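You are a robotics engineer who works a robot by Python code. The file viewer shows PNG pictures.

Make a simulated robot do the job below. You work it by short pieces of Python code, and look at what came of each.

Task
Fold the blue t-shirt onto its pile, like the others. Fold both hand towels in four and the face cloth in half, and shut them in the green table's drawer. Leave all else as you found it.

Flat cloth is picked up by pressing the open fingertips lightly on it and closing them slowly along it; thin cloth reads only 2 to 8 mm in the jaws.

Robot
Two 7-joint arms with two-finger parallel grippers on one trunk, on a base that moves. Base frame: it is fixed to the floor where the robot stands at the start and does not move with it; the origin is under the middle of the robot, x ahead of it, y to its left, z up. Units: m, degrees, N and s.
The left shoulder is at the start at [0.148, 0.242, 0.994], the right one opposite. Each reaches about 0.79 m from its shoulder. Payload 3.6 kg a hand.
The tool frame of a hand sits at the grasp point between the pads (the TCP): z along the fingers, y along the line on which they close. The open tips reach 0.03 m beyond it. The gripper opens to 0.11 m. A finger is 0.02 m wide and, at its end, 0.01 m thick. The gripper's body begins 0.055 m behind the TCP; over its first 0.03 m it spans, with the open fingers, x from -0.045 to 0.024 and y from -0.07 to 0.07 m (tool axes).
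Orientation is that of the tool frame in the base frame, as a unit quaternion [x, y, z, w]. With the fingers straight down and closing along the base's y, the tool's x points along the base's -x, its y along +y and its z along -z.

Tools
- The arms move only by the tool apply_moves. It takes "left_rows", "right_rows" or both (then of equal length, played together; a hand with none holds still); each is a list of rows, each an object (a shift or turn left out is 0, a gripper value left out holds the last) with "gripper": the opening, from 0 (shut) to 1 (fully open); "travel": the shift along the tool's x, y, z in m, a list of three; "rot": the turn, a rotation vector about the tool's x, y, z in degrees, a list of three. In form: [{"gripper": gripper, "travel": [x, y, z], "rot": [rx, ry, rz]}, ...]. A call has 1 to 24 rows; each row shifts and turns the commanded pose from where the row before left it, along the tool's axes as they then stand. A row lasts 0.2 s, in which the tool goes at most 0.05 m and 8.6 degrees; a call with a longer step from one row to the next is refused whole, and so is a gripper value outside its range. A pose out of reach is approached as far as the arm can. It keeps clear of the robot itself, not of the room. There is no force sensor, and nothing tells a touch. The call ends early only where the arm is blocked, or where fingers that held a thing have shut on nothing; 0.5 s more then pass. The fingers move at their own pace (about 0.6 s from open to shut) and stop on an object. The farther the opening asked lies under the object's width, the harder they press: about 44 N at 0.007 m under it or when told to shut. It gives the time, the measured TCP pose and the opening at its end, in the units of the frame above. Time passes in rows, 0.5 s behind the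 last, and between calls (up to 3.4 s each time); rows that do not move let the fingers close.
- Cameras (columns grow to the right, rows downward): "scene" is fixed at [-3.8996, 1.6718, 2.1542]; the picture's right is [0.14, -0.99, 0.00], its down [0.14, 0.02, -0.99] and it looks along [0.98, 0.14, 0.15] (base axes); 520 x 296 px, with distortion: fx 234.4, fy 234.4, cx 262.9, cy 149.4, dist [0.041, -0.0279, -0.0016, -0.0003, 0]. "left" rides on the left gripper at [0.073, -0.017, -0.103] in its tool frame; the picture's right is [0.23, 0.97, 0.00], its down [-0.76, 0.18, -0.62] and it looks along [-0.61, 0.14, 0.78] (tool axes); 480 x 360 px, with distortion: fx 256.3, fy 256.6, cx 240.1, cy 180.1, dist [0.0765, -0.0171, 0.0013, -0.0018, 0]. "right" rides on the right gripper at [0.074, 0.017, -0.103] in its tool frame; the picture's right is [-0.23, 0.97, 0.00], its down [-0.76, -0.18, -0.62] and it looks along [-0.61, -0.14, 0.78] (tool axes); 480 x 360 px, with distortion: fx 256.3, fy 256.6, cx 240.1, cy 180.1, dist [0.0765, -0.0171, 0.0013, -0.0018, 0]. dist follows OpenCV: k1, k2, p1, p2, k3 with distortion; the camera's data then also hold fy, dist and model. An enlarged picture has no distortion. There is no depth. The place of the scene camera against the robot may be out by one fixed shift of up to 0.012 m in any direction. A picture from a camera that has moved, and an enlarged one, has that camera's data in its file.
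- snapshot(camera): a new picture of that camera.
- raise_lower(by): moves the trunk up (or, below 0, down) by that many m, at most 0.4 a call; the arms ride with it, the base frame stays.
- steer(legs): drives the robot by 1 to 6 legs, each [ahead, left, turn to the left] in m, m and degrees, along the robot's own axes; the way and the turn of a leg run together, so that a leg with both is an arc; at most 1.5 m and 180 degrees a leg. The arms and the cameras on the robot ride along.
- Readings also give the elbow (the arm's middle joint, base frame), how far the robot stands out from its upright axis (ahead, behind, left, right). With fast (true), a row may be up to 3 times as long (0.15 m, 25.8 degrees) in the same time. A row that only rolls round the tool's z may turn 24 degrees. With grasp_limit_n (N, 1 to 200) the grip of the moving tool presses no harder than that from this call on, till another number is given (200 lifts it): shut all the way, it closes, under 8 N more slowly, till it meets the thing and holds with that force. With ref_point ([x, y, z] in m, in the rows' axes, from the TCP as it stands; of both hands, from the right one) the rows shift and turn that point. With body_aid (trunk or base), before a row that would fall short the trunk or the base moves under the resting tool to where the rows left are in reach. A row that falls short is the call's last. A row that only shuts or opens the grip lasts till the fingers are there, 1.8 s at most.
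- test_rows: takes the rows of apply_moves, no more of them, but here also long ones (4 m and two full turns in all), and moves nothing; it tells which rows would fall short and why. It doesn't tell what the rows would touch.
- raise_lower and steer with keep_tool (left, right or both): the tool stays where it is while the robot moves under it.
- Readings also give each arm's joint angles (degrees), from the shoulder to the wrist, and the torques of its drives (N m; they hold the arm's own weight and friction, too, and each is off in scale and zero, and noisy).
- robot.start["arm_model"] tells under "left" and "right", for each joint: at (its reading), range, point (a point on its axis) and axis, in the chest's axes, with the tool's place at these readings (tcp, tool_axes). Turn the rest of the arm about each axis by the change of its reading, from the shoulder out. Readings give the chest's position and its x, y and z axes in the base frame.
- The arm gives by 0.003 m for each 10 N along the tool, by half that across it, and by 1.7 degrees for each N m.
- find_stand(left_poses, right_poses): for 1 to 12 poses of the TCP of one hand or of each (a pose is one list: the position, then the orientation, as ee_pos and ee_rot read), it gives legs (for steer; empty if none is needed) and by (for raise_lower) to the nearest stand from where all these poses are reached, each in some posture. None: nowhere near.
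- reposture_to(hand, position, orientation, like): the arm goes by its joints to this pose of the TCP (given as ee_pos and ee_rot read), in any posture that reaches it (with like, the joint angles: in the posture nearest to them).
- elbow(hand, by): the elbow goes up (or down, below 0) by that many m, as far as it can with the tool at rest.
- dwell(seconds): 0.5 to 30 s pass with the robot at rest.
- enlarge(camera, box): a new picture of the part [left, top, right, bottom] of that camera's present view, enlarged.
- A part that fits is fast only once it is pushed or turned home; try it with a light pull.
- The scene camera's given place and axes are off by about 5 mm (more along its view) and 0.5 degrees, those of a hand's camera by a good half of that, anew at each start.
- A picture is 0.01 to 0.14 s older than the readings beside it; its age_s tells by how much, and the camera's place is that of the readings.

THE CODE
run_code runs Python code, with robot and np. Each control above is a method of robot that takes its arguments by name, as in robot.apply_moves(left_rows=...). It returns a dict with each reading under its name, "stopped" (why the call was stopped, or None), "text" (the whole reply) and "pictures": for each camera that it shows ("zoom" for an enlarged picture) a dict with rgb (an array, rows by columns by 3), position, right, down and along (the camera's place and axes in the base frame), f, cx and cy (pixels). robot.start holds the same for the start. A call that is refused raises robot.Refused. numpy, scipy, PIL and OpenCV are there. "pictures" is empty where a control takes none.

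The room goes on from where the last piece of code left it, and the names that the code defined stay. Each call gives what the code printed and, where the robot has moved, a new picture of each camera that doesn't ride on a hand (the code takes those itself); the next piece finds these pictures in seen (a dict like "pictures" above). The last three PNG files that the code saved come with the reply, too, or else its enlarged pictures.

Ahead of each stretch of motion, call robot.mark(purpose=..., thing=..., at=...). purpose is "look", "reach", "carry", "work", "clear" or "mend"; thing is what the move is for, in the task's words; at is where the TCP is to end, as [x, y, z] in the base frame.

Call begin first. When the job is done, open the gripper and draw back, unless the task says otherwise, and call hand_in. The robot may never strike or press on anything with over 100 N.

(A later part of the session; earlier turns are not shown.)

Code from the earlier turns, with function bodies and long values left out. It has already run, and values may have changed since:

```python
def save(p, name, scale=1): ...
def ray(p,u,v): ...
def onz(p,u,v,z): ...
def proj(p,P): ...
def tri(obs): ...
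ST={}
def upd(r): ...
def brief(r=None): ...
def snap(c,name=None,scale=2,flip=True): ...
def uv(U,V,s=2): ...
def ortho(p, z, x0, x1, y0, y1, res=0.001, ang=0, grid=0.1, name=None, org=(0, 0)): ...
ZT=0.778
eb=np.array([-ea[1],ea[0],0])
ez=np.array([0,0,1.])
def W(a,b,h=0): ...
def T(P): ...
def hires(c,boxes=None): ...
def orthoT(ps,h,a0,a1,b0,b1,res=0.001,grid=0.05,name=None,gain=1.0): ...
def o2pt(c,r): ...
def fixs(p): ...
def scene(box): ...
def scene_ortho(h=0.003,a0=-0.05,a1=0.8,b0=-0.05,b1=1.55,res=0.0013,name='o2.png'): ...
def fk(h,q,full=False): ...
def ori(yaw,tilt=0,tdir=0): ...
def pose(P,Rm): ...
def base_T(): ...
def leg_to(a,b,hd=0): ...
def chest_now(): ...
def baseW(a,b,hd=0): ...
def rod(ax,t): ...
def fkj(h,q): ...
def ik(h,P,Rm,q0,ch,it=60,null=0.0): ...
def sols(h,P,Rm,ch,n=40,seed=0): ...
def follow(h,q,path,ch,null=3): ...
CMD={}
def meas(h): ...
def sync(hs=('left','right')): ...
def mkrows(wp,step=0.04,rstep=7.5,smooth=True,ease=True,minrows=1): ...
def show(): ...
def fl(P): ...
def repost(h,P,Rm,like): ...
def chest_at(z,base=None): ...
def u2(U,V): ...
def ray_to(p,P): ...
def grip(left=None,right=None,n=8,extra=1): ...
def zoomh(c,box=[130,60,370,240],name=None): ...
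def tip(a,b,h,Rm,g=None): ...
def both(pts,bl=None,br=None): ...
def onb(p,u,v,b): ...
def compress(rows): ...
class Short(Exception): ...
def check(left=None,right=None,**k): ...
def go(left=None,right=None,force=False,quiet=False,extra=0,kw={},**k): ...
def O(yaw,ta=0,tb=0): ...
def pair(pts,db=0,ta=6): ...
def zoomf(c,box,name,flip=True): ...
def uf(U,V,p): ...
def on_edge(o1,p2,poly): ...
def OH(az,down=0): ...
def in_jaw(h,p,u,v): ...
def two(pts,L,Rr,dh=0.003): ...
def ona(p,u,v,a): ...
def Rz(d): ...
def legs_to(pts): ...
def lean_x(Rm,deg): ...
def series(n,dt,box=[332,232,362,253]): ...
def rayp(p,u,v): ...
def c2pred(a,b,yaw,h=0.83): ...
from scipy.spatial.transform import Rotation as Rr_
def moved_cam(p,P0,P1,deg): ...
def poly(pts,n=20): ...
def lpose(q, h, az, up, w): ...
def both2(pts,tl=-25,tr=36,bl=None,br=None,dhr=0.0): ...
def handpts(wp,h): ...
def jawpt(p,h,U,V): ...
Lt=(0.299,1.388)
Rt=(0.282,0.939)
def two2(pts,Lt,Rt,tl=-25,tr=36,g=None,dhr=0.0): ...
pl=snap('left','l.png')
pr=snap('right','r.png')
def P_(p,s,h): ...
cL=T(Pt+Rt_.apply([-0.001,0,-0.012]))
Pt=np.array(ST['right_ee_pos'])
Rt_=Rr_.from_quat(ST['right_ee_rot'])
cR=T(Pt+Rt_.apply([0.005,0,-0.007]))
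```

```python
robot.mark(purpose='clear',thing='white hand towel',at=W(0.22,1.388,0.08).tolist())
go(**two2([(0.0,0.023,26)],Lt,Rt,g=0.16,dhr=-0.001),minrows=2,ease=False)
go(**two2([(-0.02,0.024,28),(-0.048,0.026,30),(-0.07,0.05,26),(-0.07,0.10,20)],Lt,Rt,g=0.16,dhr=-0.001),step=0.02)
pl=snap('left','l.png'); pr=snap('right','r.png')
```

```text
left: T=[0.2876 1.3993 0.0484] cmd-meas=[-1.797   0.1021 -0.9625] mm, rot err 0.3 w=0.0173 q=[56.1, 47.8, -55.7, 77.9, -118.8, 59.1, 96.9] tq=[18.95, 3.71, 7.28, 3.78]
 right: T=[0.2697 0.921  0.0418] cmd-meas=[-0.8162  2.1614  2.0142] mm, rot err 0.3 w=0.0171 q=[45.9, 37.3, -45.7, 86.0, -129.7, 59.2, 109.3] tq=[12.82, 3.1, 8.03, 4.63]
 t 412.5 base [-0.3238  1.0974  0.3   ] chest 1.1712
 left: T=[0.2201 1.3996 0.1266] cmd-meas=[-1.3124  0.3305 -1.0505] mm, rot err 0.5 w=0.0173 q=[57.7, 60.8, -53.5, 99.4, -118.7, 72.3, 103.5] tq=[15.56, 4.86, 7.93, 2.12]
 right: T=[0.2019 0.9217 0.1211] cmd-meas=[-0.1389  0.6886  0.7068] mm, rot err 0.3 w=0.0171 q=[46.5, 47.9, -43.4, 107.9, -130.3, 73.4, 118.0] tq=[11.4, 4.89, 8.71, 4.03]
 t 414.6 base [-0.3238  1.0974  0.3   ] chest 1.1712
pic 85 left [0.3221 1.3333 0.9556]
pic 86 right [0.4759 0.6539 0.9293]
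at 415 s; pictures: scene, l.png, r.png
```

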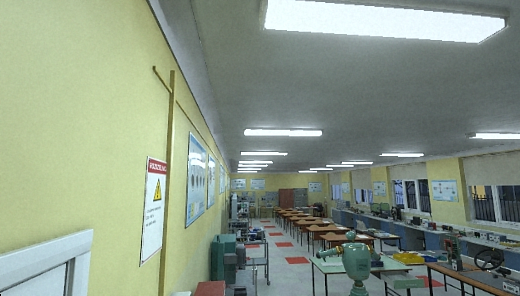

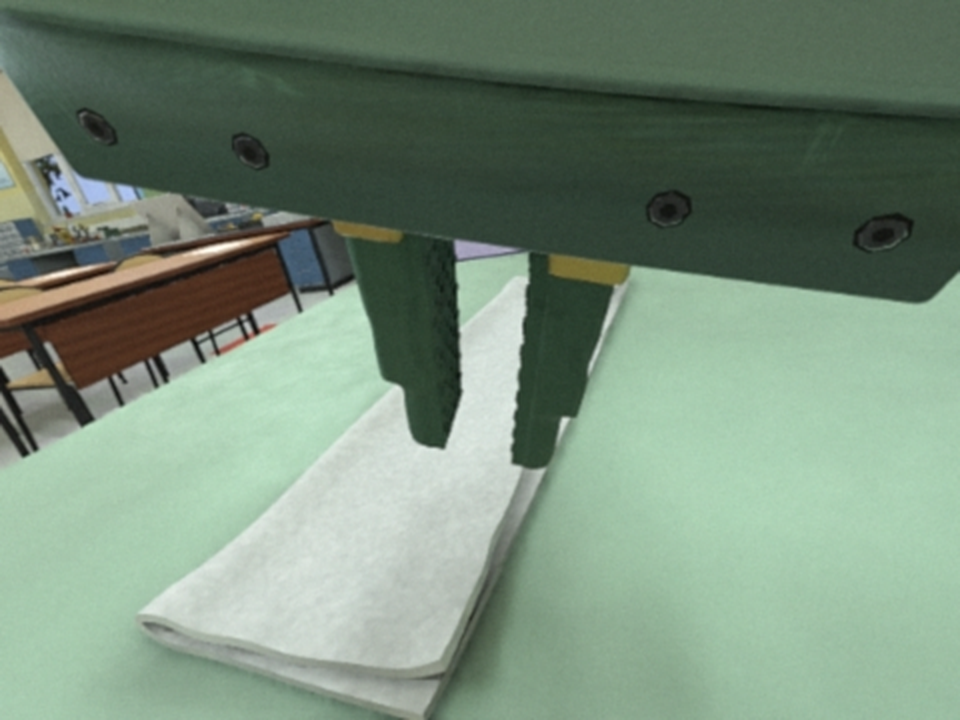

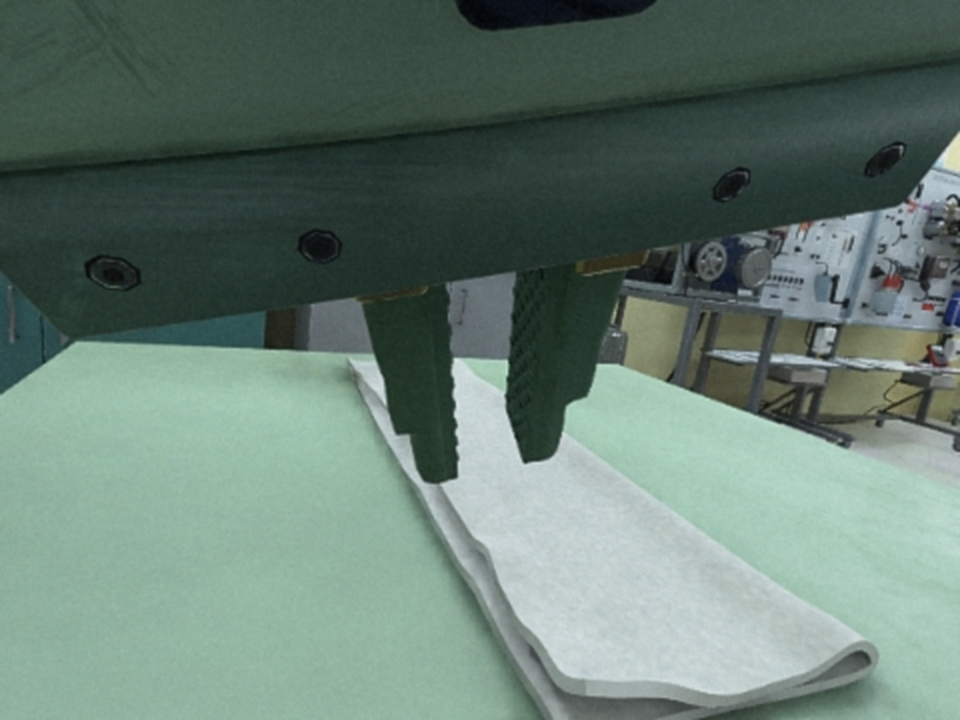

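```python
for s,h in [((425,715),0.003),((443,668),0.008),((443,668),0.015),((140,617),0.007),((300,655),0.007),((300,680),0.003),((520,278),0.006),((628,283),0.003),((545,470),0.003),((520,470),0.007),((300,478),0.006)]: print('L',s,h,P_(pl,s,h).round(3))
for s,h in [((565,680),0.008),((565,680),0.015),((877,657),0.008),((720,700),0.006),((545,715),0.003),((350,362),0.006),((462,360),0.006),((700,530),0.006),((480,545),0.007),((470,585),0.003)]: print('R',s,h,P_(pr,s,h).round(3))
ps=scene([318,250,348,272]); save(ps,'s.png',2)
zl=zoomf('left',[220,0,420,110],'lz.png')
```

```text
L (425, 715) 0.003 [0.265 1.409 0.003]
L (443, 668) 0.008 [0.263 1.395 0.008]
L (443, 668) 0.015 [0.259 1.4   0.015]
L (140, 617) 0.007 [0.426 1.398 0.007]
L (300, 655) 0.007 [0.326 1.401 0.007]
L (300, 680) 0.003 [0.322 1.408 0.003]
L (520, 278) 0.006 [0.4   0.828 0.006]
L (628, 283) 0.003 [0.246 0.903 0.003]
L (545, 470) 0.003 [0.256 1.268 0.003]
L (520, 470) 0.007 [0.268 1.274 0.007]
L (300, 478) 0.006 [0.419 1.289 0.006]
R (565, 680) 0.008 [0.258 0.935 0.008]
R (565, 680) 0.015 [0.252 0.929 0.015]
R (877, 657) 0.008 [0.397 0.916 0.008]
R (720, 700) 0.006 [0.311 0.916 0.006]
R (545, 715) 0.003 [0.247 0.929 0.003]
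R (350, 362) 0.006 [0.255 1.393 0.006]
R (462, 360) 0.006 [0.408 1.429 0.006]
R (700, 530) 0.006 [0.402 1.013 0.006]
R (480, 545) 0.007 [0.26  1.018 0.007]
R (470, 585) 0.003 [0.246 0.996 0.003]
at 415 s; pictures: s.png, lz.png
```

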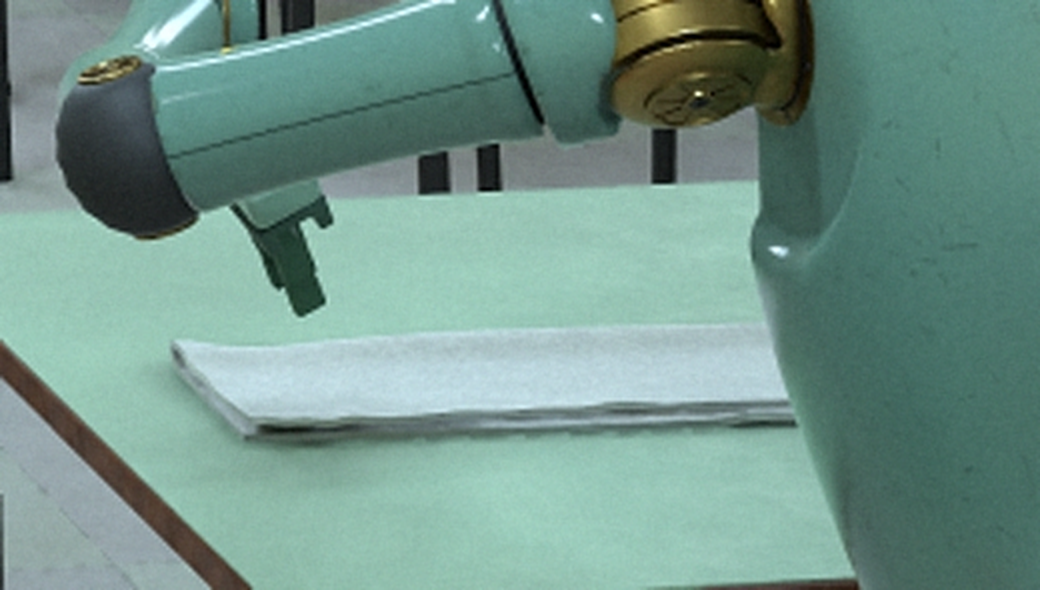

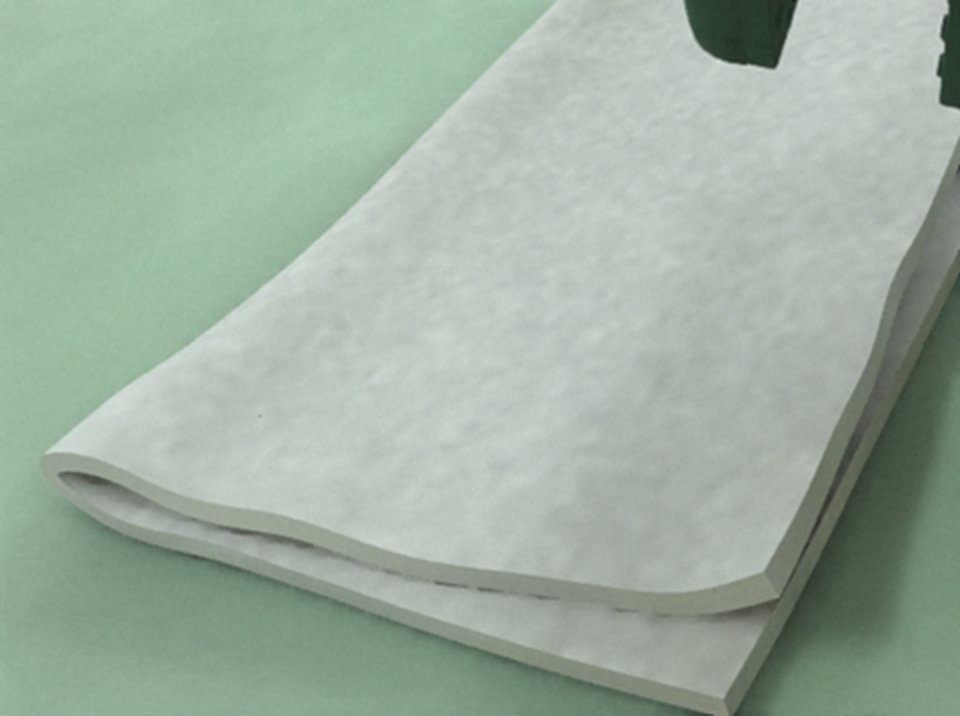

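```python
robot.mark(purpose='reach',thing='white hand towel',at=W(0.327,1.392,0.03).tolist())
oG=O(-4,14,-5)
gb=1.407+0.008-0.0225
Lw=[tip(0.28,1.39,0.10,O(-45,16,-12),0.41),tip(0.327,gb,0.045,oG,0.41)]
Rw=[tip(0.16,0.84,0.18,O(75,20,25),0.3),tip(0.10,0.73,0.23,O(55,20,20),0.3)]
print(check(left=Lw,right=Rw))
foldpath=[tip(0.327,gb,0.005,oG,None),tip(0.326,1.36,0.06,O(-4,14,-12),None),tip(0.322,1.27,0.125,O(-3,15,0),None),tip(0.316,1.14,0.145,O(-3,17,12),None),tip(0.311,1.02,0.09,O(-2,18,24),None),tip(0.309,0.955,0.025,O(-1.5,18,26),None),tip(0.309,0.89,0.03,O(-1.5,18,30),None)]
print(check(left=Lw+foldpath,right=Rw+[Rw[-1]]*7,step=0.06) )
```

```text
every row is in reach
left hand would fall short: row 11, 12, 13, 14, 15, 16 (row 11: joint 5, 7 at its end (1 is at the shoulder); short by 0.079 m and 8.0 degrees; no clear posture reaches the last pose from here; it does with the base 0.0 m ahead and -0.2 to the left and the trunk moved by -0.15; with body_aid the robot looks for a place from which the rows are in reach)
at 415 s; pictures: scene
```

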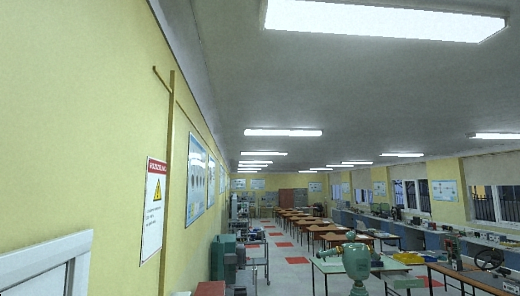

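```python
oG=O(-184,16,-5)
Lw=[tip(0.28,1.39,0.10,O(-135,18,-12),0.41),tip(0.327,gb,0.045,oG,0.41)]
foldpath=[tip(0.327,gb,0.005,oG,None),tip(0.326,1.36,0.06,O(-184,16,-12),None),tip(0.322,1.27,0.125,O(-183,16,0),None),tip(0.316,1.14,0.145,O(-183,16,12),None),tip(0.311,1.02,0.09,O(-182,16,24),None),tip(0.309,0.955,0.025,O(-181.5,16,26),None),tip(0.309,0.89,0.03,O(-181.5,16,30),None)]
print(check(left=Lw+foldpath,right=Rw+[Rw[-1]]*7,step=0.06) )
```

```text
left hand would fall short: row 16, 17, 18 (row 16: joint 2 at its end (1 is at the shoulder); short by 0.081 m and 6.0 degrees; no clear posture reaches the last pose from here; it does with the base 0.141 m ahead and -0.141 to the left and the trunk moved by -0.15; with body_aid the robot looks for a place from which the rows are in reach)
at 415 s; pictures: scene
```

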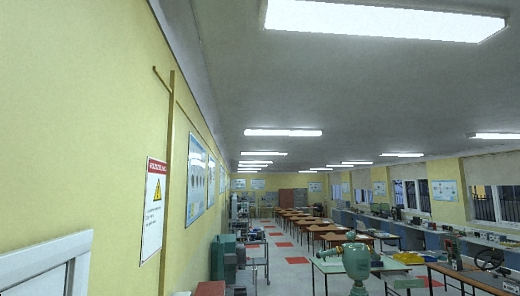

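```python
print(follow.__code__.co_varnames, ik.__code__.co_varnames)
q0=np.array(ST['left_joint angles'])
def dense(wps,P0=None,R0=None,step=0.03,rstep=8):
    from scipy.spatial.transform import Slerp
    out=[]; 
    for w in wps:
        P,Rm=np.array(w[0]),w[1]
        if P0 is not None:
            n=int(max(1,np.ceil(np.linalg.norm(P-P0)/step),np.ceil(np.degrees((R0.inv()*Rm).magnitude())/rstep)))
            sl=Slerp([0,1],Rr_.concatenate([R0,Rm]))
            for t in np.linspace(0,1,n+1)[1:]: out.append((P0+(P-P0)*t,sl(t)))
        else: out.append((P,Rm))
        P0,R0=P,Rm
    return out
for (a,b,hd,z_) in [(-0.324,1.097,0,1.17),(-0.28,0.92,0,1.17),(-0.25,0.90,0,1.17),(-0.28,0.92,0,1.10)]:
    ch=chest_at(z_,baseW(a,b,hd))
    r=follow('left',q0,dense(Lw+foldpath),ch)
    print((a,b,hd,z_),type(r), (str(r)[:600]))
```

```text
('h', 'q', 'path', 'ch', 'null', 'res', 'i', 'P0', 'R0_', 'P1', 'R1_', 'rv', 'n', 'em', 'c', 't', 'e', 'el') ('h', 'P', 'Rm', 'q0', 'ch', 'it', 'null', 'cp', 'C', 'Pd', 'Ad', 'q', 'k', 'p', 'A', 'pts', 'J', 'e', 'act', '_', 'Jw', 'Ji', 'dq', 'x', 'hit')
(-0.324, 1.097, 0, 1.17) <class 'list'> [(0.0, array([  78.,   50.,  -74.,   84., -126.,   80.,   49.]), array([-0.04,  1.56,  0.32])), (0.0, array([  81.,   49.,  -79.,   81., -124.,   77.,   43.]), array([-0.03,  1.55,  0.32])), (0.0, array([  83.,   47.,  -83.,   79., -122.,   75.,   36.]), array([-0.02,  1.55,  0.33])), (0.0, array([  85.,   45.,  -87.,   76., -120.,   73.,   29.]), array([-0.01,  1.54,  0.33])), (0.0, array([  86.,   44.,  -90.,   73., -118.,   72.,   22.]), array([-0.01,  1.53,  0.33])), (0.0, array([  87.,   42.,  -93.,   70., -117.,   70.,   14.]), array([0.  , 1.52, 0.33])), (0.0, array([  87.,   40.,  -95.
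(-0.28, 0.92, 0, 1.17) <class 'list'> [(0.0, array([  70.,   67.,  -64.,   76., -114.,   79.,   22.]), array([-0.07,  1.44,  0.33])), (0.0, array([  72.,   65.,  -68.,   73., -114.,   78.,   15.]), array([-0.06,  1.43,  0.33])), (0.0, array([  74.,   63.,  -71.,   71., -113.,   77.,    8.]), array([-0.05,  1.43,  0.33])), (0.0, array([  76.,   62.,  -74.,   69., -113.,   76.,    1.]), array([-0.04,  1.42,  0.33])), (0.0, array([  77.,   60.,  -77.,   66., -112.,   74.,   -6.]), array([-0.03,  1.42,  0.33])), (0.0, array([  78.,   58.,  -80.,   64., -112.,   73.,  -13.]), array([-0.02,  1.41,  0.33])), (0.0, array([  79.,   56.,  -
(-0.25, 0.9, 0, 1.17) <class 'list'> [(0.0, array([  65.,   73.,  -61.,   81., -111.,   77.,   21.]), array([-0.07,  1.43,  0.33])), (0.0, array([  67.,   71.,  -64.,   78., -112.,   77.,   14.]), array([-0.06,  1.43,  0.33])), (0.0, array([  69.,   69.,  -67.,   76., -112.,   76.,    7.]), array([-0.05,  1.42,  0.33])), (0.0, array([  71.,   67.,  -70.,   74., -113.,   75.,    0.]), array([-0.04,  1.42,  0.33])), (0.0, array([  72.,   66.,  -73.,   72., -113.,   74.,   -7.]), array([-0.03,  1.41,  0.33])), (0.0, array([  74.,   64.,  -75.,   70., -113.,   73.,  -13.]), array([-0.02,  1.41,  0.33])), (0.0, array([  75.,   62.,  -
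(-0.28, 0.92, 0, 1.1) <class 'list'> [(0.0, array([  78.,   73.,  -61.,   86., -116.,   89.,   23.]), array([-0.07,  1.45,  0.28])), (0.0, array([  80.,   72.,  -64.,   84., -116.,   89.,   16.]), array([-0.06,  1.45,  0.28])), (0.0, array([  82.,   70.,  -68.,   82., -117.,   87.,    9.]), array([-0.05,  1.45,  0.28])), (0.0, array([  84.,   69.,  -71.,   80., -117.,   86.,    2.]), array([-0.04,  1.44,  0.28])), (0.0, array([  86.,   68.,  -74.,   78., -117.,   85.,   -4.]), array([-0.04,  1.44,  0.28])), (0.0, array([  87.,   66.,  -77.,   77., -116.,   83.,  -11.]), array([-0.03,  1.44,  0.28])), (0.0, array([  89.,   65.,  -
at 415 s; pictures: none, as the robot has not moved
```

```python
def evalp(h,q0,wps,a,b,hd,z_):
    r=follow(h,q0,wps,chest_at(z_,baseW(a,b,hd)))
    Q=np.array([x[1] for x in r]); e=[x[0] for x in r]
    return 'maxerr %.3f qmin %s qmax %s'%(max(e),Q.min(0),Q.max(0))
print([j['range'] for j in robot.start['arm_model']['left']['joints']] if 'joints' in robot.start['arm_model']['left'] else robot.start['arm_model']['left'].keys())
for s in [(-0.324,1.097,0,1.17),(-0.28,0.92,0,1.17),(-0.25,0.90,0,1.17),(-0.28,0.86,0,1.17),(-0.28,0.92,-15,1.17),(-0.28,0.92,0,1.10)]:
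    print(s,evalp('left',q0,dense(Lw+foldpath),*s))
```

```text
dict_keys(['at', 'range', 'point', 'axis', 'slides', 'tcp', 'tool_axes'])
(-0.324, 1.097, 0, 1.17) maxerr 0.197 qmin [  78.  -21. -114.   27. -152.   63.    7.] qmax [ 106.   50.  -74.   84. -110.  104.   49.]
(-0.28, 0.92, 0, 1.17) maxerr 0.019 qmin [  70.  -21. -121.   32. -162.   65.  -21.] qmax [ 108.   67.  -64.   91. -104.  109.   39.]
(-0.25, 0.9, 0, 1.17) maxerr 0.000 qmin [  65.  -20. -123.   44. -142.   65.  -20.] qmax [ 108.   73.  -61.  100. -105.  106.   46.]
(-0.28, 0.86, 0, 1.17) maxerr 0.000 qmin [  71.  -16. -123.   37. -134.   69.  -39.] qmax [107.  66. -63.  92. -99.  99.  41.]
(-0.28, 0.92, -15, 1.17) maxerr 0.000 qmin [  45.   -3. -124.   59. -147.   59.  -16.] qmax [106.  95. -55. 108. -89. 107.  52.]
(-0.28, 0.92, 0, 1.1) maxerr 0.000 qmin [  78.  -21. -121.   45. -146.   74.  -17.] qmax [ 120.   73.  -61.   99. -108.  116.   40.]
at 415 s; pictures: none, as the robot has not moved
```

```python
Lw=[tip(0.28,1.39,0.10,O(-135,18,-12),0.41),tip(0.327,gb,0.06,oG,0.41)]
Rw=[tip(0.17,0.93,0.18,O(80,20,28),0.3),tip(0.10,0.92,0.23,O(65,20,22),0.3)]
go(left=Lw,right=Rw,quiet=True)
r=robot.steer(legs=[leg_to(-0.26,0.85,0)],keep_tool='left'); upd(r); print(r['stopped']); sync(); show()
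pl=snap('left','l.png',flip=False); pr=snap('right','r.png')
```

```text
None
 left: T=[0.32   1.3915 0.0902] cmd-meas=[0. 0. 0.] mm, rot err 0.0 w=0.0434 q=[76.8, 60.1, -75.6, 54.7, -109.9, 75.2, -33.3] tq=[17.57, 3.98, 6.28, 0.56]
 right: T=[0.1515 0.6568 0.2552] cmd-meas=[0. 0. 0.] mm, rot err 0.0 w=0.0331 q=[61.6, 57.9, -39.4, 138.1, -137.2, 107.8, 153.8] tq=[8.94, 4.2, 7.9, 0.93]
 t 423.8 base [-0.2581  0.8526 -0.3   ] chest 1.1713
pic 87 left [0.5332 1.2923 0.9865]
pic 88 right [0.4579 0.405  1.0854]
at 424 s; pictures: scene, l.png, r.png
```

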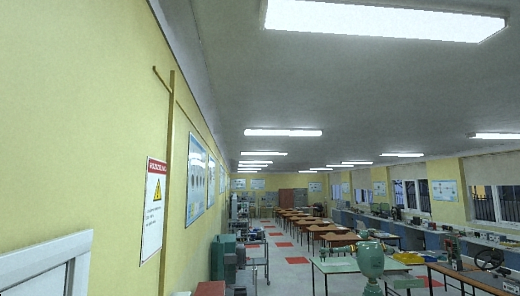

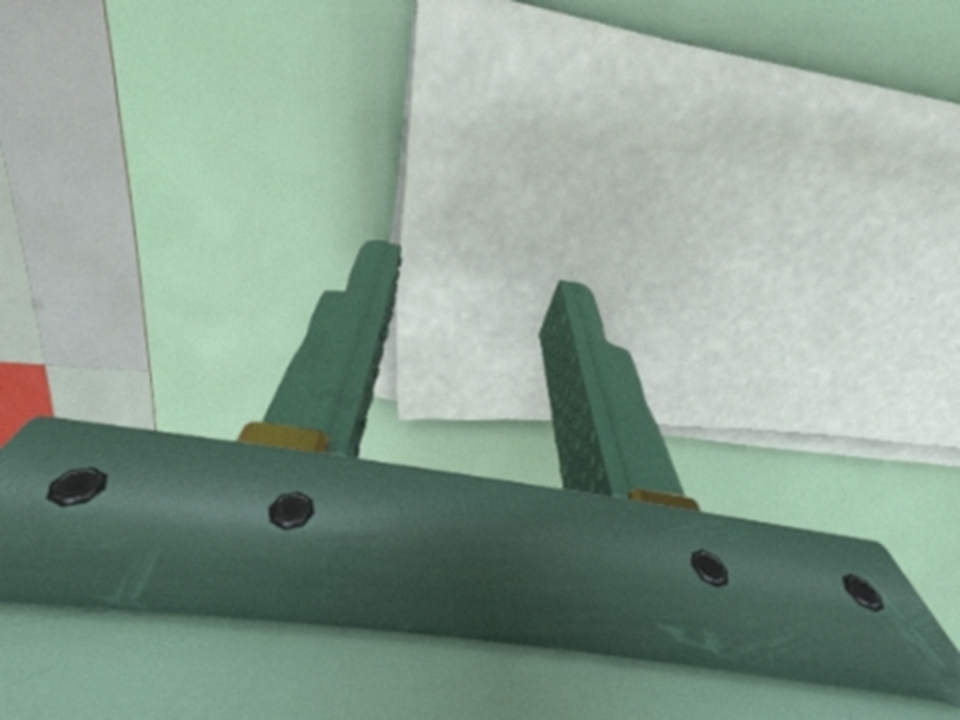

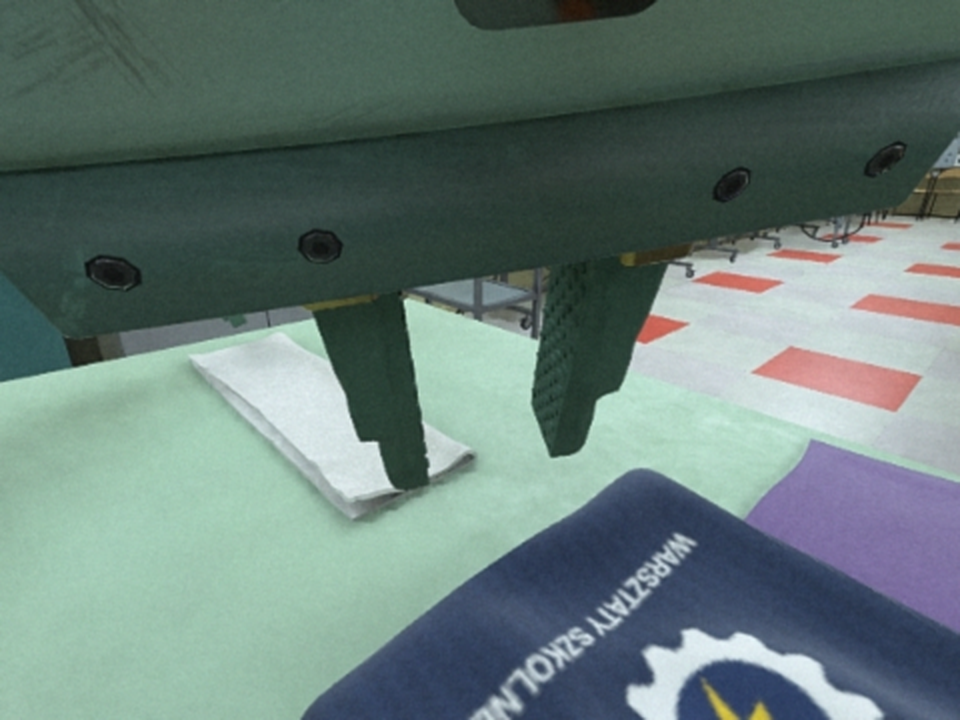

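```python
def Pu(p,s,h): return T(onz(p,*u2(*s),h+ZT))
for s,h in [((399,419),0.009),((378,398),0.005),((402,240),0.009),((391,240),0.005),((417,5),0.009),((520,2),0.009),((958,100),0.009),((958,445),0.009),((958,463),0.005)]: print(s,h,Pu(pl,s,h).round(3))
for s,h in [((352,518),0.002),((345,500),0.008),((475,455),0.008)]: print('R',s,h,P_(pr,s,h).round(3))
```

```text
(399, 419) 0.009 [0.25  1.407 0.009]
(378, 398) 0.005 [0.258 1.417 0.005]
(402, 240) 0.009 [0.327 1.413 0.009]
(391, 240) 0.005 [0.326 1.417 0.005]
(417, 5) 0.009 [0.4   1.414 0.009]
(520, 2) 0.009 [0.407 1.381 0.009]
(958, 100) 0.009 [0.402 1.211 0.009]
(958, 445) 0.009 [0.258 1.127 0.009]
(958, 463) 0.005 [0.245 1.115 0.005]
R (352, 518) 0.002 [0.245 0.916 0.002]
R (345, 500) 0.008 [0.25  0.935 0.008]
R (475, 455) 0.008 [0.388 0.91  0.008]
at 424 s; pictures: none, as the robot has not moved
```

```python
oG=O(-181,16,-5)
go(left=[tip(0.318,1.402,0.02,oG,0.41),tip(0.318,1.402,0.005,oG,0.41)],step=0.015,minrows=4)
pl0=snap('left','l0.png',flip=False)
```

```text
left: T=[0.3099 1.4039 0.0375] cmd-meas=[-0.2172  0.6514 -3.7719] mm, rot err 0.5 w=0.0459 q=[70.5, 56.7, -73.7, 46.2, -105.1, 69.5, -34.9] tq=[10.73, 4.31, 2.54, -0.39]
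 right: T=[0.1509 0.6563 0.255 ] cmd-meas=[0.6319 0.459  0.2   ] mm, rot err 0.2 w=0.0331 q=[61.6, 57.9, -39.4, 138.1, -137.2, 107.7, 153.8] tq=[8.72, 3.76, 7.84, 0.74]
 t 425.4 base [-0.2582  0.8527 -0.3   ] chest 1.1714
pic 89 left [0.5186 1.3073 0.9328]
at 425 s; pictures: scene, l0.png
```

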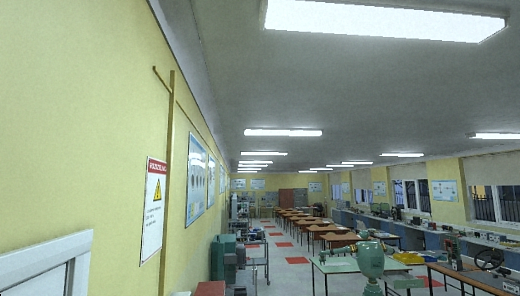

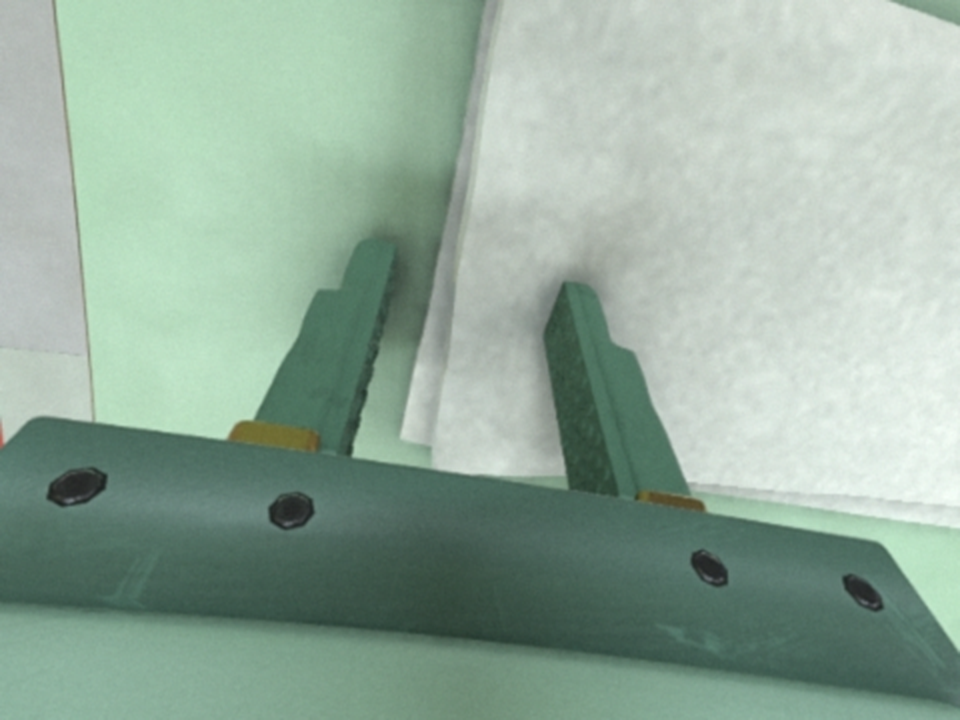

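```python
Pc=np.array(CMD['left'][0])
go(left=[(Pc-0.016*eb+0.001*ez,None,0)],minrows=8,ease=False,extra=2)
pl=snap('left','l.png',flip=False)
z=zoomh('left',[170,80,310,230],'lz.png')
```

```text
left: T=[0.3098 1.3897 0.0397] cmd-meas=[-0.0311 -1.1607 -4.9719] mm, rot err 0.3 w=0.0058 q=[70.1, 58.4, -74.1, 52.3, -107.1, 68.3, -29.7] tq=[10.55, 2.89, 2.78, 1.04]
 right: T=[0.1511 0.6567 0.2551] cmd-meas=[0.4368 0.0958 0.1   ] mm, rot err 0.1 w=0.0331 q=[61.6, 57.9, -39.4, 138.1, -137.2, 107.8, 153.8] tq=[9.29, 3.82, 7.6, 0.34]
 t 427.6 base [-0.2582  0.8527 -0.3   ] chest 1.1713
pic 90 left [0.522  1.292  0.9354]
at 428 s; pictures: scene, l.png, lz.png
```

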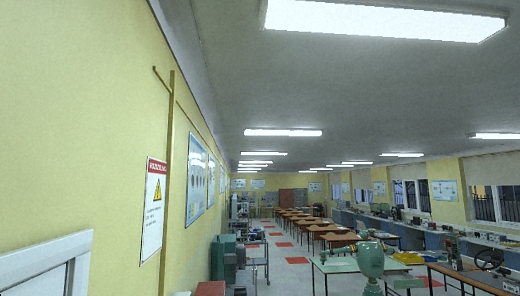

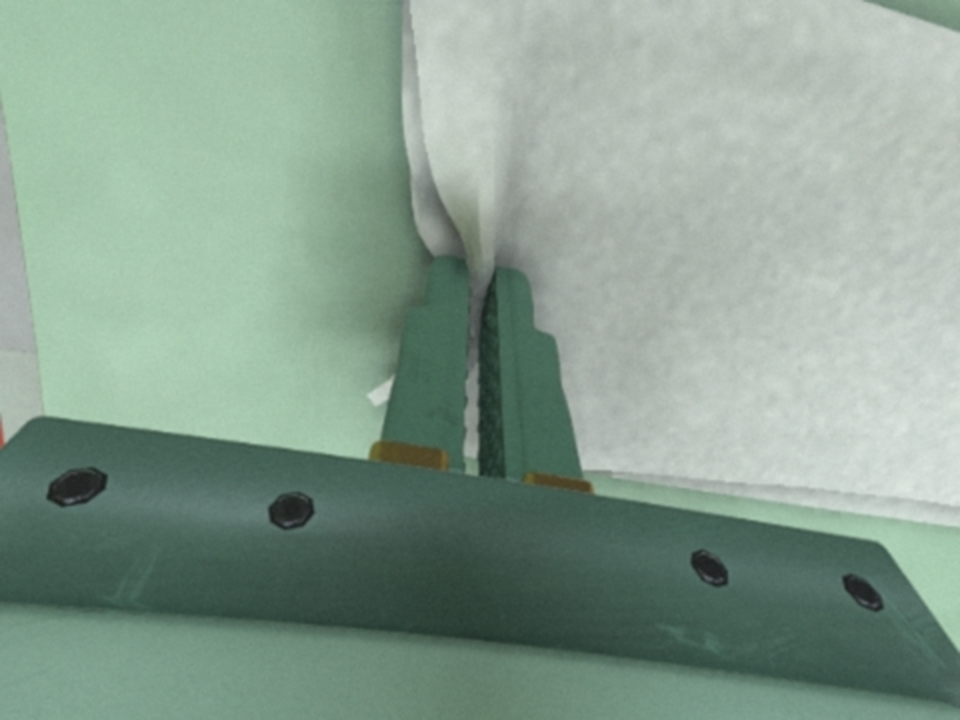

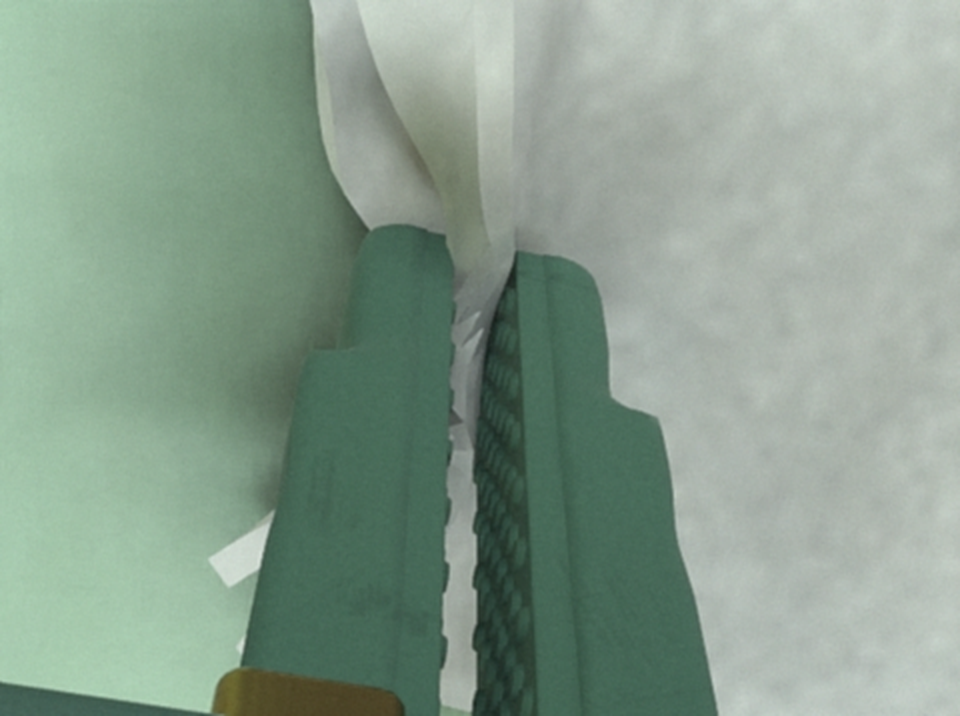

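```python
robot.mark(purpose='work',thing='white hand towel',at=W(0.309,0.955,0.025).tolist())
go(left=[tip(0.318,1.382,0.034,O(-181,16,-8),None)],minrows=4)
pl=snap('left','l.png',flip=False)
ps=scene([318,255,338,270]); save(ps,'s.png',2)
z=zoomh('left',[150,40,330,230],'lz.png')
```

```text
left: T=[0.3089 1.3858 0.0619] cmd-meas=[0.8532 0.2417 0.6572] mm, rot err 0.4 w=0.0054 q=[72.2, 59.9, -73.7, 53.8, -105.7, 72.8, -31.5] tq=[17.1, 5.21, 6.34, 0.49]
 right: T=[0.1517 0.6573 0.255 ] cmd-meas=[-0.1227 -0.4847  0.2   ] mm, rot err 0.1 w=0.0331 q=[61.6, 57.9, -39.4, 138.1, -137.2, 107.8, 153.8] tq=[8.93, 3.42, 8.01, 0.64]
 t 429.4 base [-0.2582  0.8527 -0.3   ] chest 1.1712
pic 91 left [0.5218 1.2945 0.9556]
at 429 s; pictures: scene, l.png, s.png, lz.png
```

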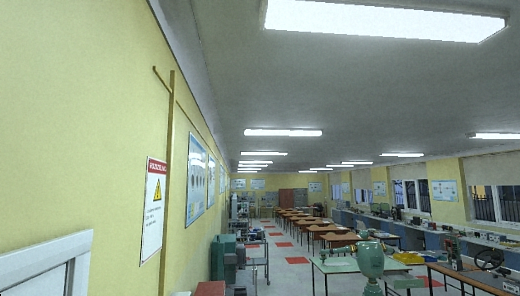

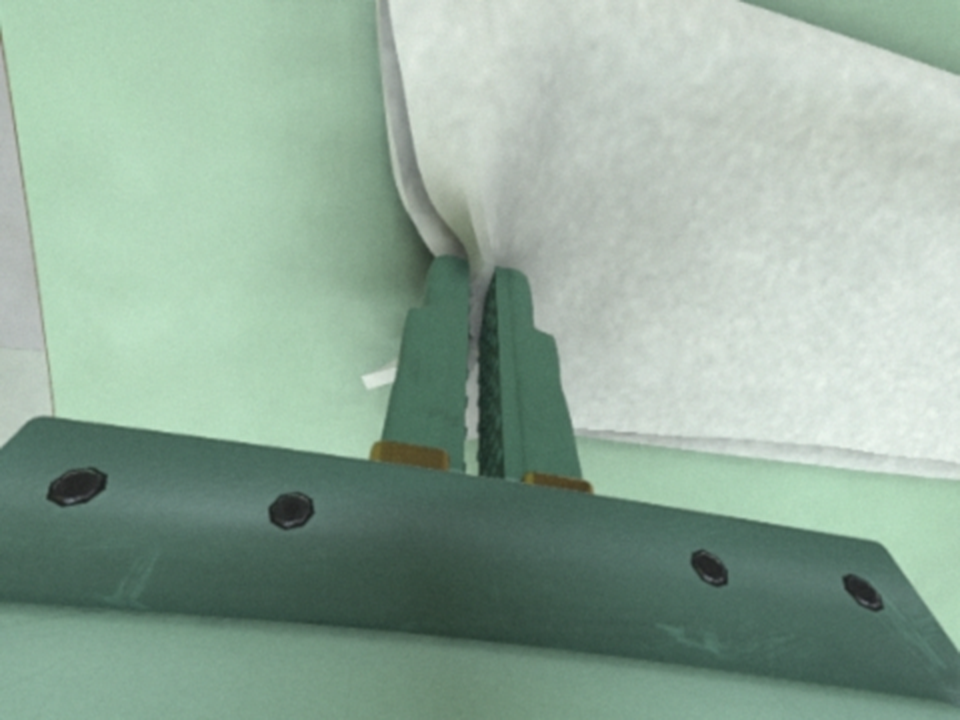

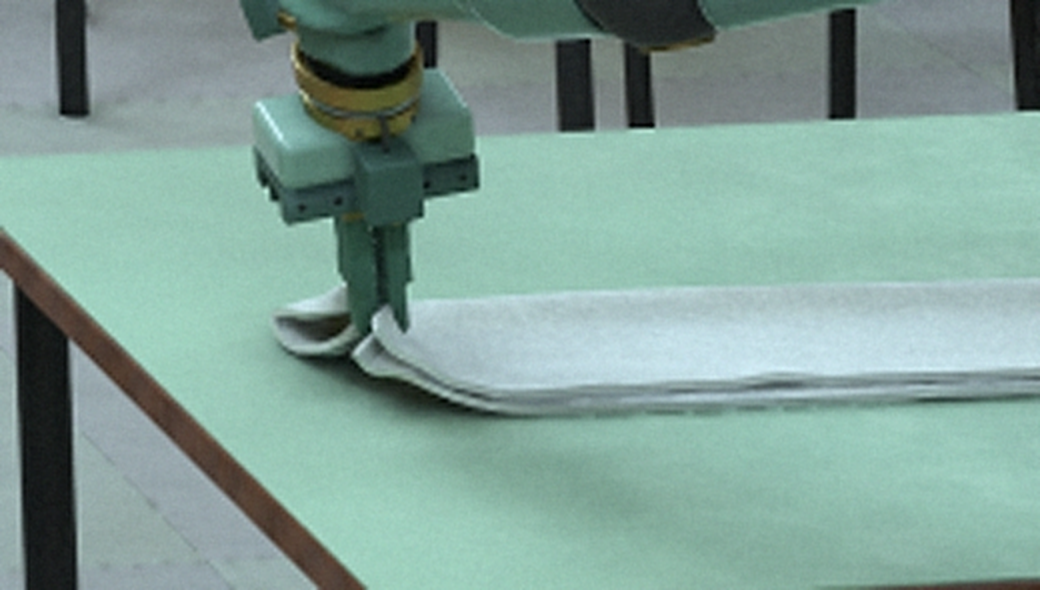

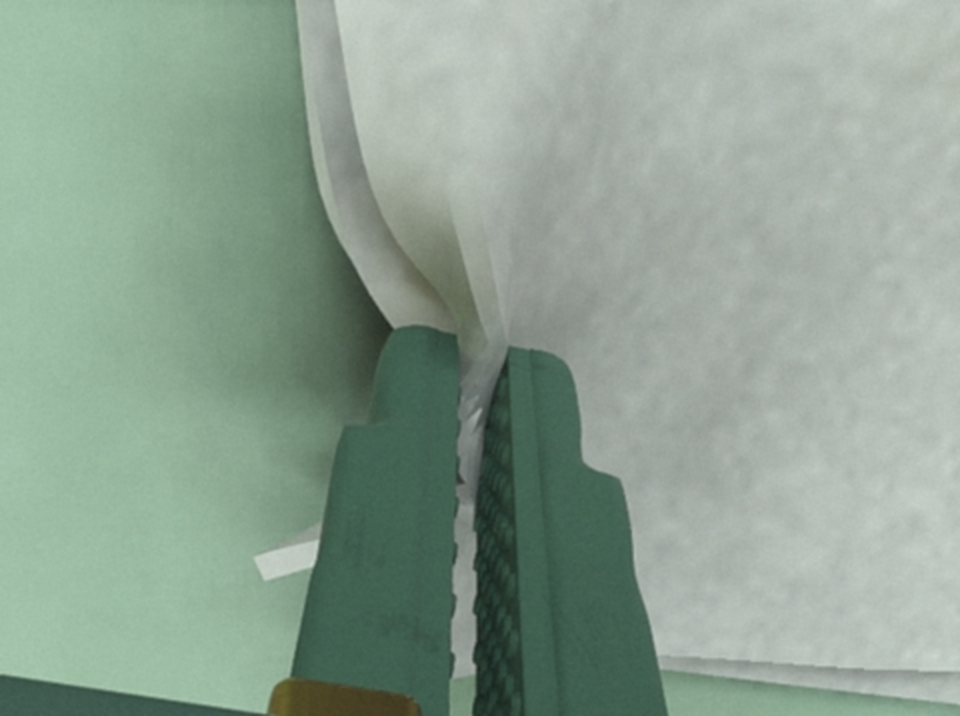

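```python
fp=[tip(0.317,1.33,0.09,O(-181,16,-8),None),tip(0.315,1.24,0.135,O(-181,16,0),None),tip(0.312,1.12,0.14,O(-180,16,10),None),tip(0.309,1.01,0.085,O(-179,16,22),None)]
print(check(left=fp+[tip(0.307,0.955,0.028,O(-179,16,26),None),tip(0.307,0.89,0.03,O(-179,16,30),None)]))
go(left=fp,step=0.03)
pl=snap('left','l.png',flip=False); pr=snap('right','r.png')
ps=scene([325,250,355,272]); save(ps,'s.png',2)
```

```text
every row is in reach
 left: T=[0.3002 0.9987 0.1108] cmd-meas=[0.5752 0.5131 0.938 ] mm, rot err 0.2 w=0.0051 q=[98.0, 20.1, -108.6, 88.4, -146.3, 104.2, 38.4] tq=[21.83, -0.77, 7.53, -0.68]
 right: T=[0.1518 0.6573 0.2549] cmd-meas=[-0.2196 -0.4602  0.3   ] mm, rot err 0.1 w=0.0331 q=[61.5, 57.9, -39.4, 138.1, -137.3, 107.7, 153.8] tq=[8.58, 4.3, 8.01, 0.42]
 t 433.1 base [-0.2582  0.8527 -0.3   ] chest 1.1717
pic 92 left [0.6217 0.8584 1.006 ]
pic 93 right [0.4582 0.4053 1.0854]
at 433 s; pictures: scene, l.png, r.png, s.png
```

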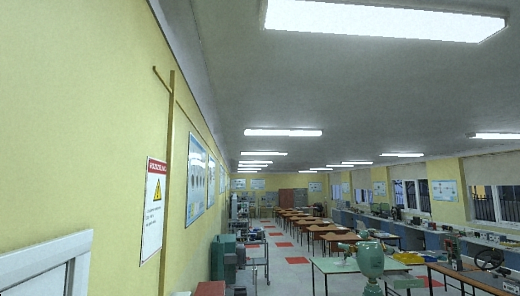

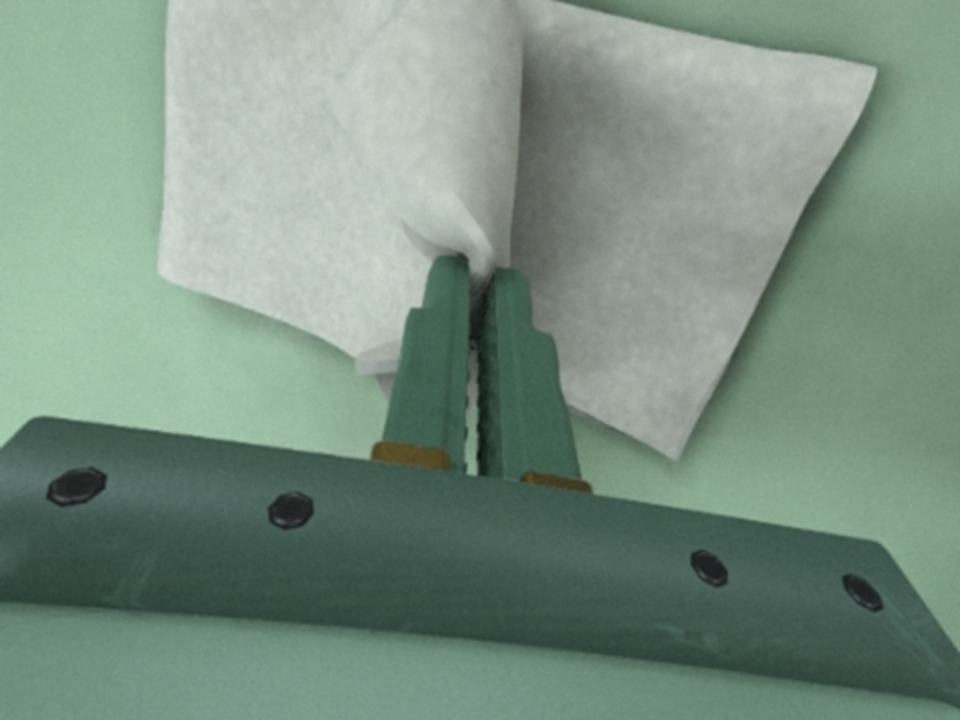

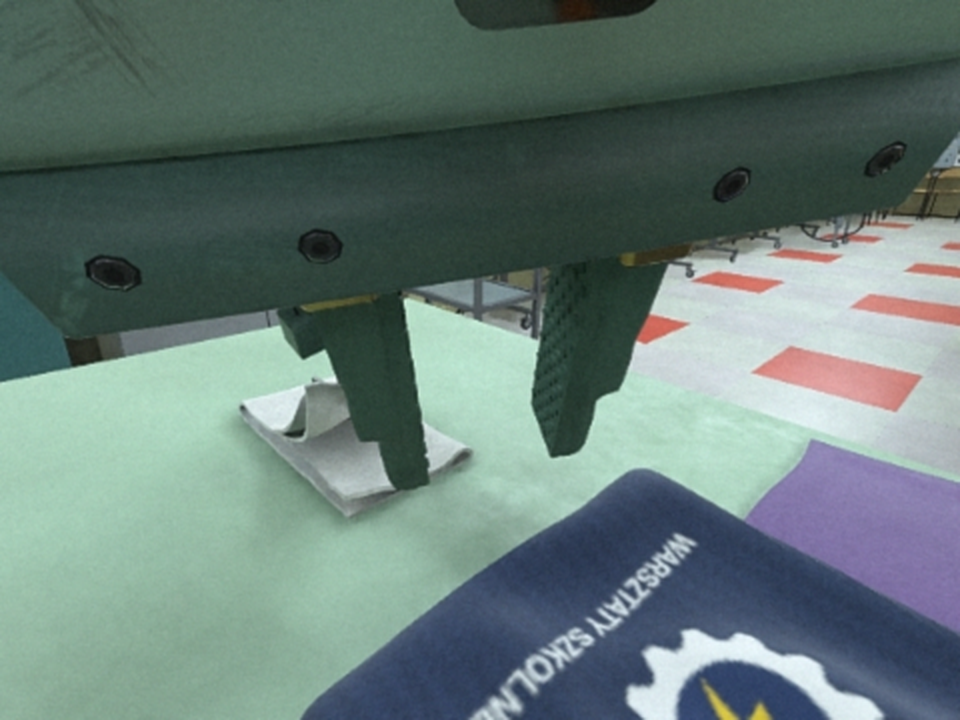

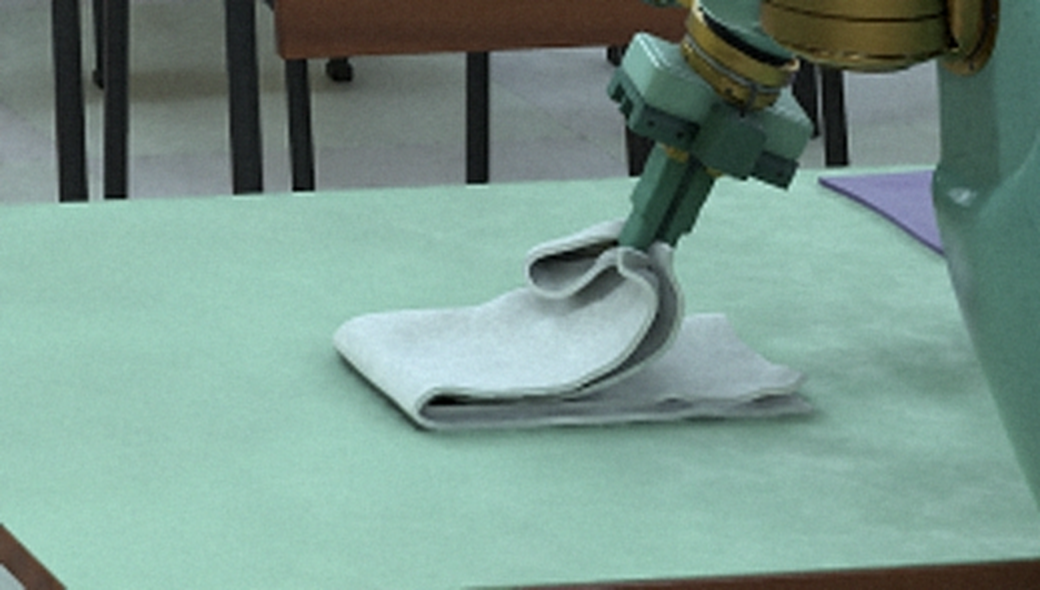

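```python
for s,h in [((678,459),0.009),((876,68),0.012),((805,210),0.009),((160,272),0.012),((168,5),0.012),((560,402),0.009)]: print(s,h,Pu(pl,s,h).round(3))
for tb in (35,42,50):
    w=[tip(0.307,0.975,0.055,O(-179,14,(22+tb)/2),None),tip(0.305,0.95,0.032,O(-179,12,tb),None),tip(0.305,0.89,0.035,O(-179,12,tb-5),None)]
    print(tb,check(left=w)[:250],handpts(w[1],'left'))
```

```text
(678, 459) 0.009 [0.24  0.924 0.009]
(876, 68) 0.012 [0.391 0.921 0.012]
(805, 210) 0.009 [0.348 0.921 0.009]
(160, 272) 0.012 [0.242 1.2   0.012]
(168, 5) 0.012 [0.363 1.194 0.012]
(560, 402) 0.009 [0.247 0.98  0.009]
35 every row is in reach {'cam': array([0.349, 0.882, 0.162]), 'body_minh': np.float64(0.052), 'body_b': (np.float64(0.825), np.float64(0.965))}
42 every row is in reach {'cam': array([0.349, 0.866, 0.152]), 'body_minh': np.float64(0.04), 'body_b': (np.float64(0.82), np.float64(0.952))}
50 left hand would fall short: row 7 (row 7: joint 2, 5 at its end (1 is at the shoulder); short by 0.005 m and 0.0 degrees; the last pose is in reach with the trunk moved by -0.1 m; with body_aid the robot looks for a place from which the rows are in r {'cam': array([0.349, 0.85 , 0.139]), 'body_minh': np.float64(0.025), 'body_b': (np.float64(0.815), np.float64(0.938))}
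at 433 s; pictures: scene
```

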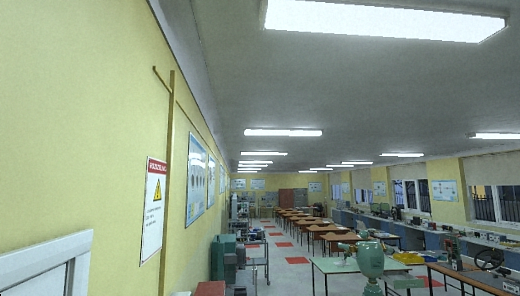

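```python
go(left=[tip(0.306,0.975,0.06,O(-179,14,34),None),tip(0.304,0.95,0.034,O(-179,12,45),None)],step=0.02)
pl=snap('left','l.png',flip=False)
ps=scene([332,254,352,269]); save(ps,'s.png',2)
zr=zoomf('right',[230,80,380,190],'rz.png')
```

```text
left: T=[0.2975 0.9287 0.0542] cmd-meas=[0.2566 0.5548 0.5496] mm, rot err 0.3 w=0.005 q=[91.3, -12.2, -126.8, 51.4, -141.8, 114.6, 27.4] tq=[22.88, -1.54, 4.38, -2.9]
 right: T=[0.1517 0.6572 0.255 ] cmd-meas=[-0.1951 -0.3632  0.2   ] mm, rot err 0.1 w=0.0331 q=[61.6, 57.9, -39.4, 138.1, -137.2, 107.8, 153.8] tq=[8.4, 4.21, 7.51, 0.43]
 t 434.8 base [-0.2582  0.8527 -0.3   ] chest 1.1714
pic 94 left [0.6542 0.7526 0.9273]
at 435 s; pictures: scene, l.png, s.png, rz.png
```

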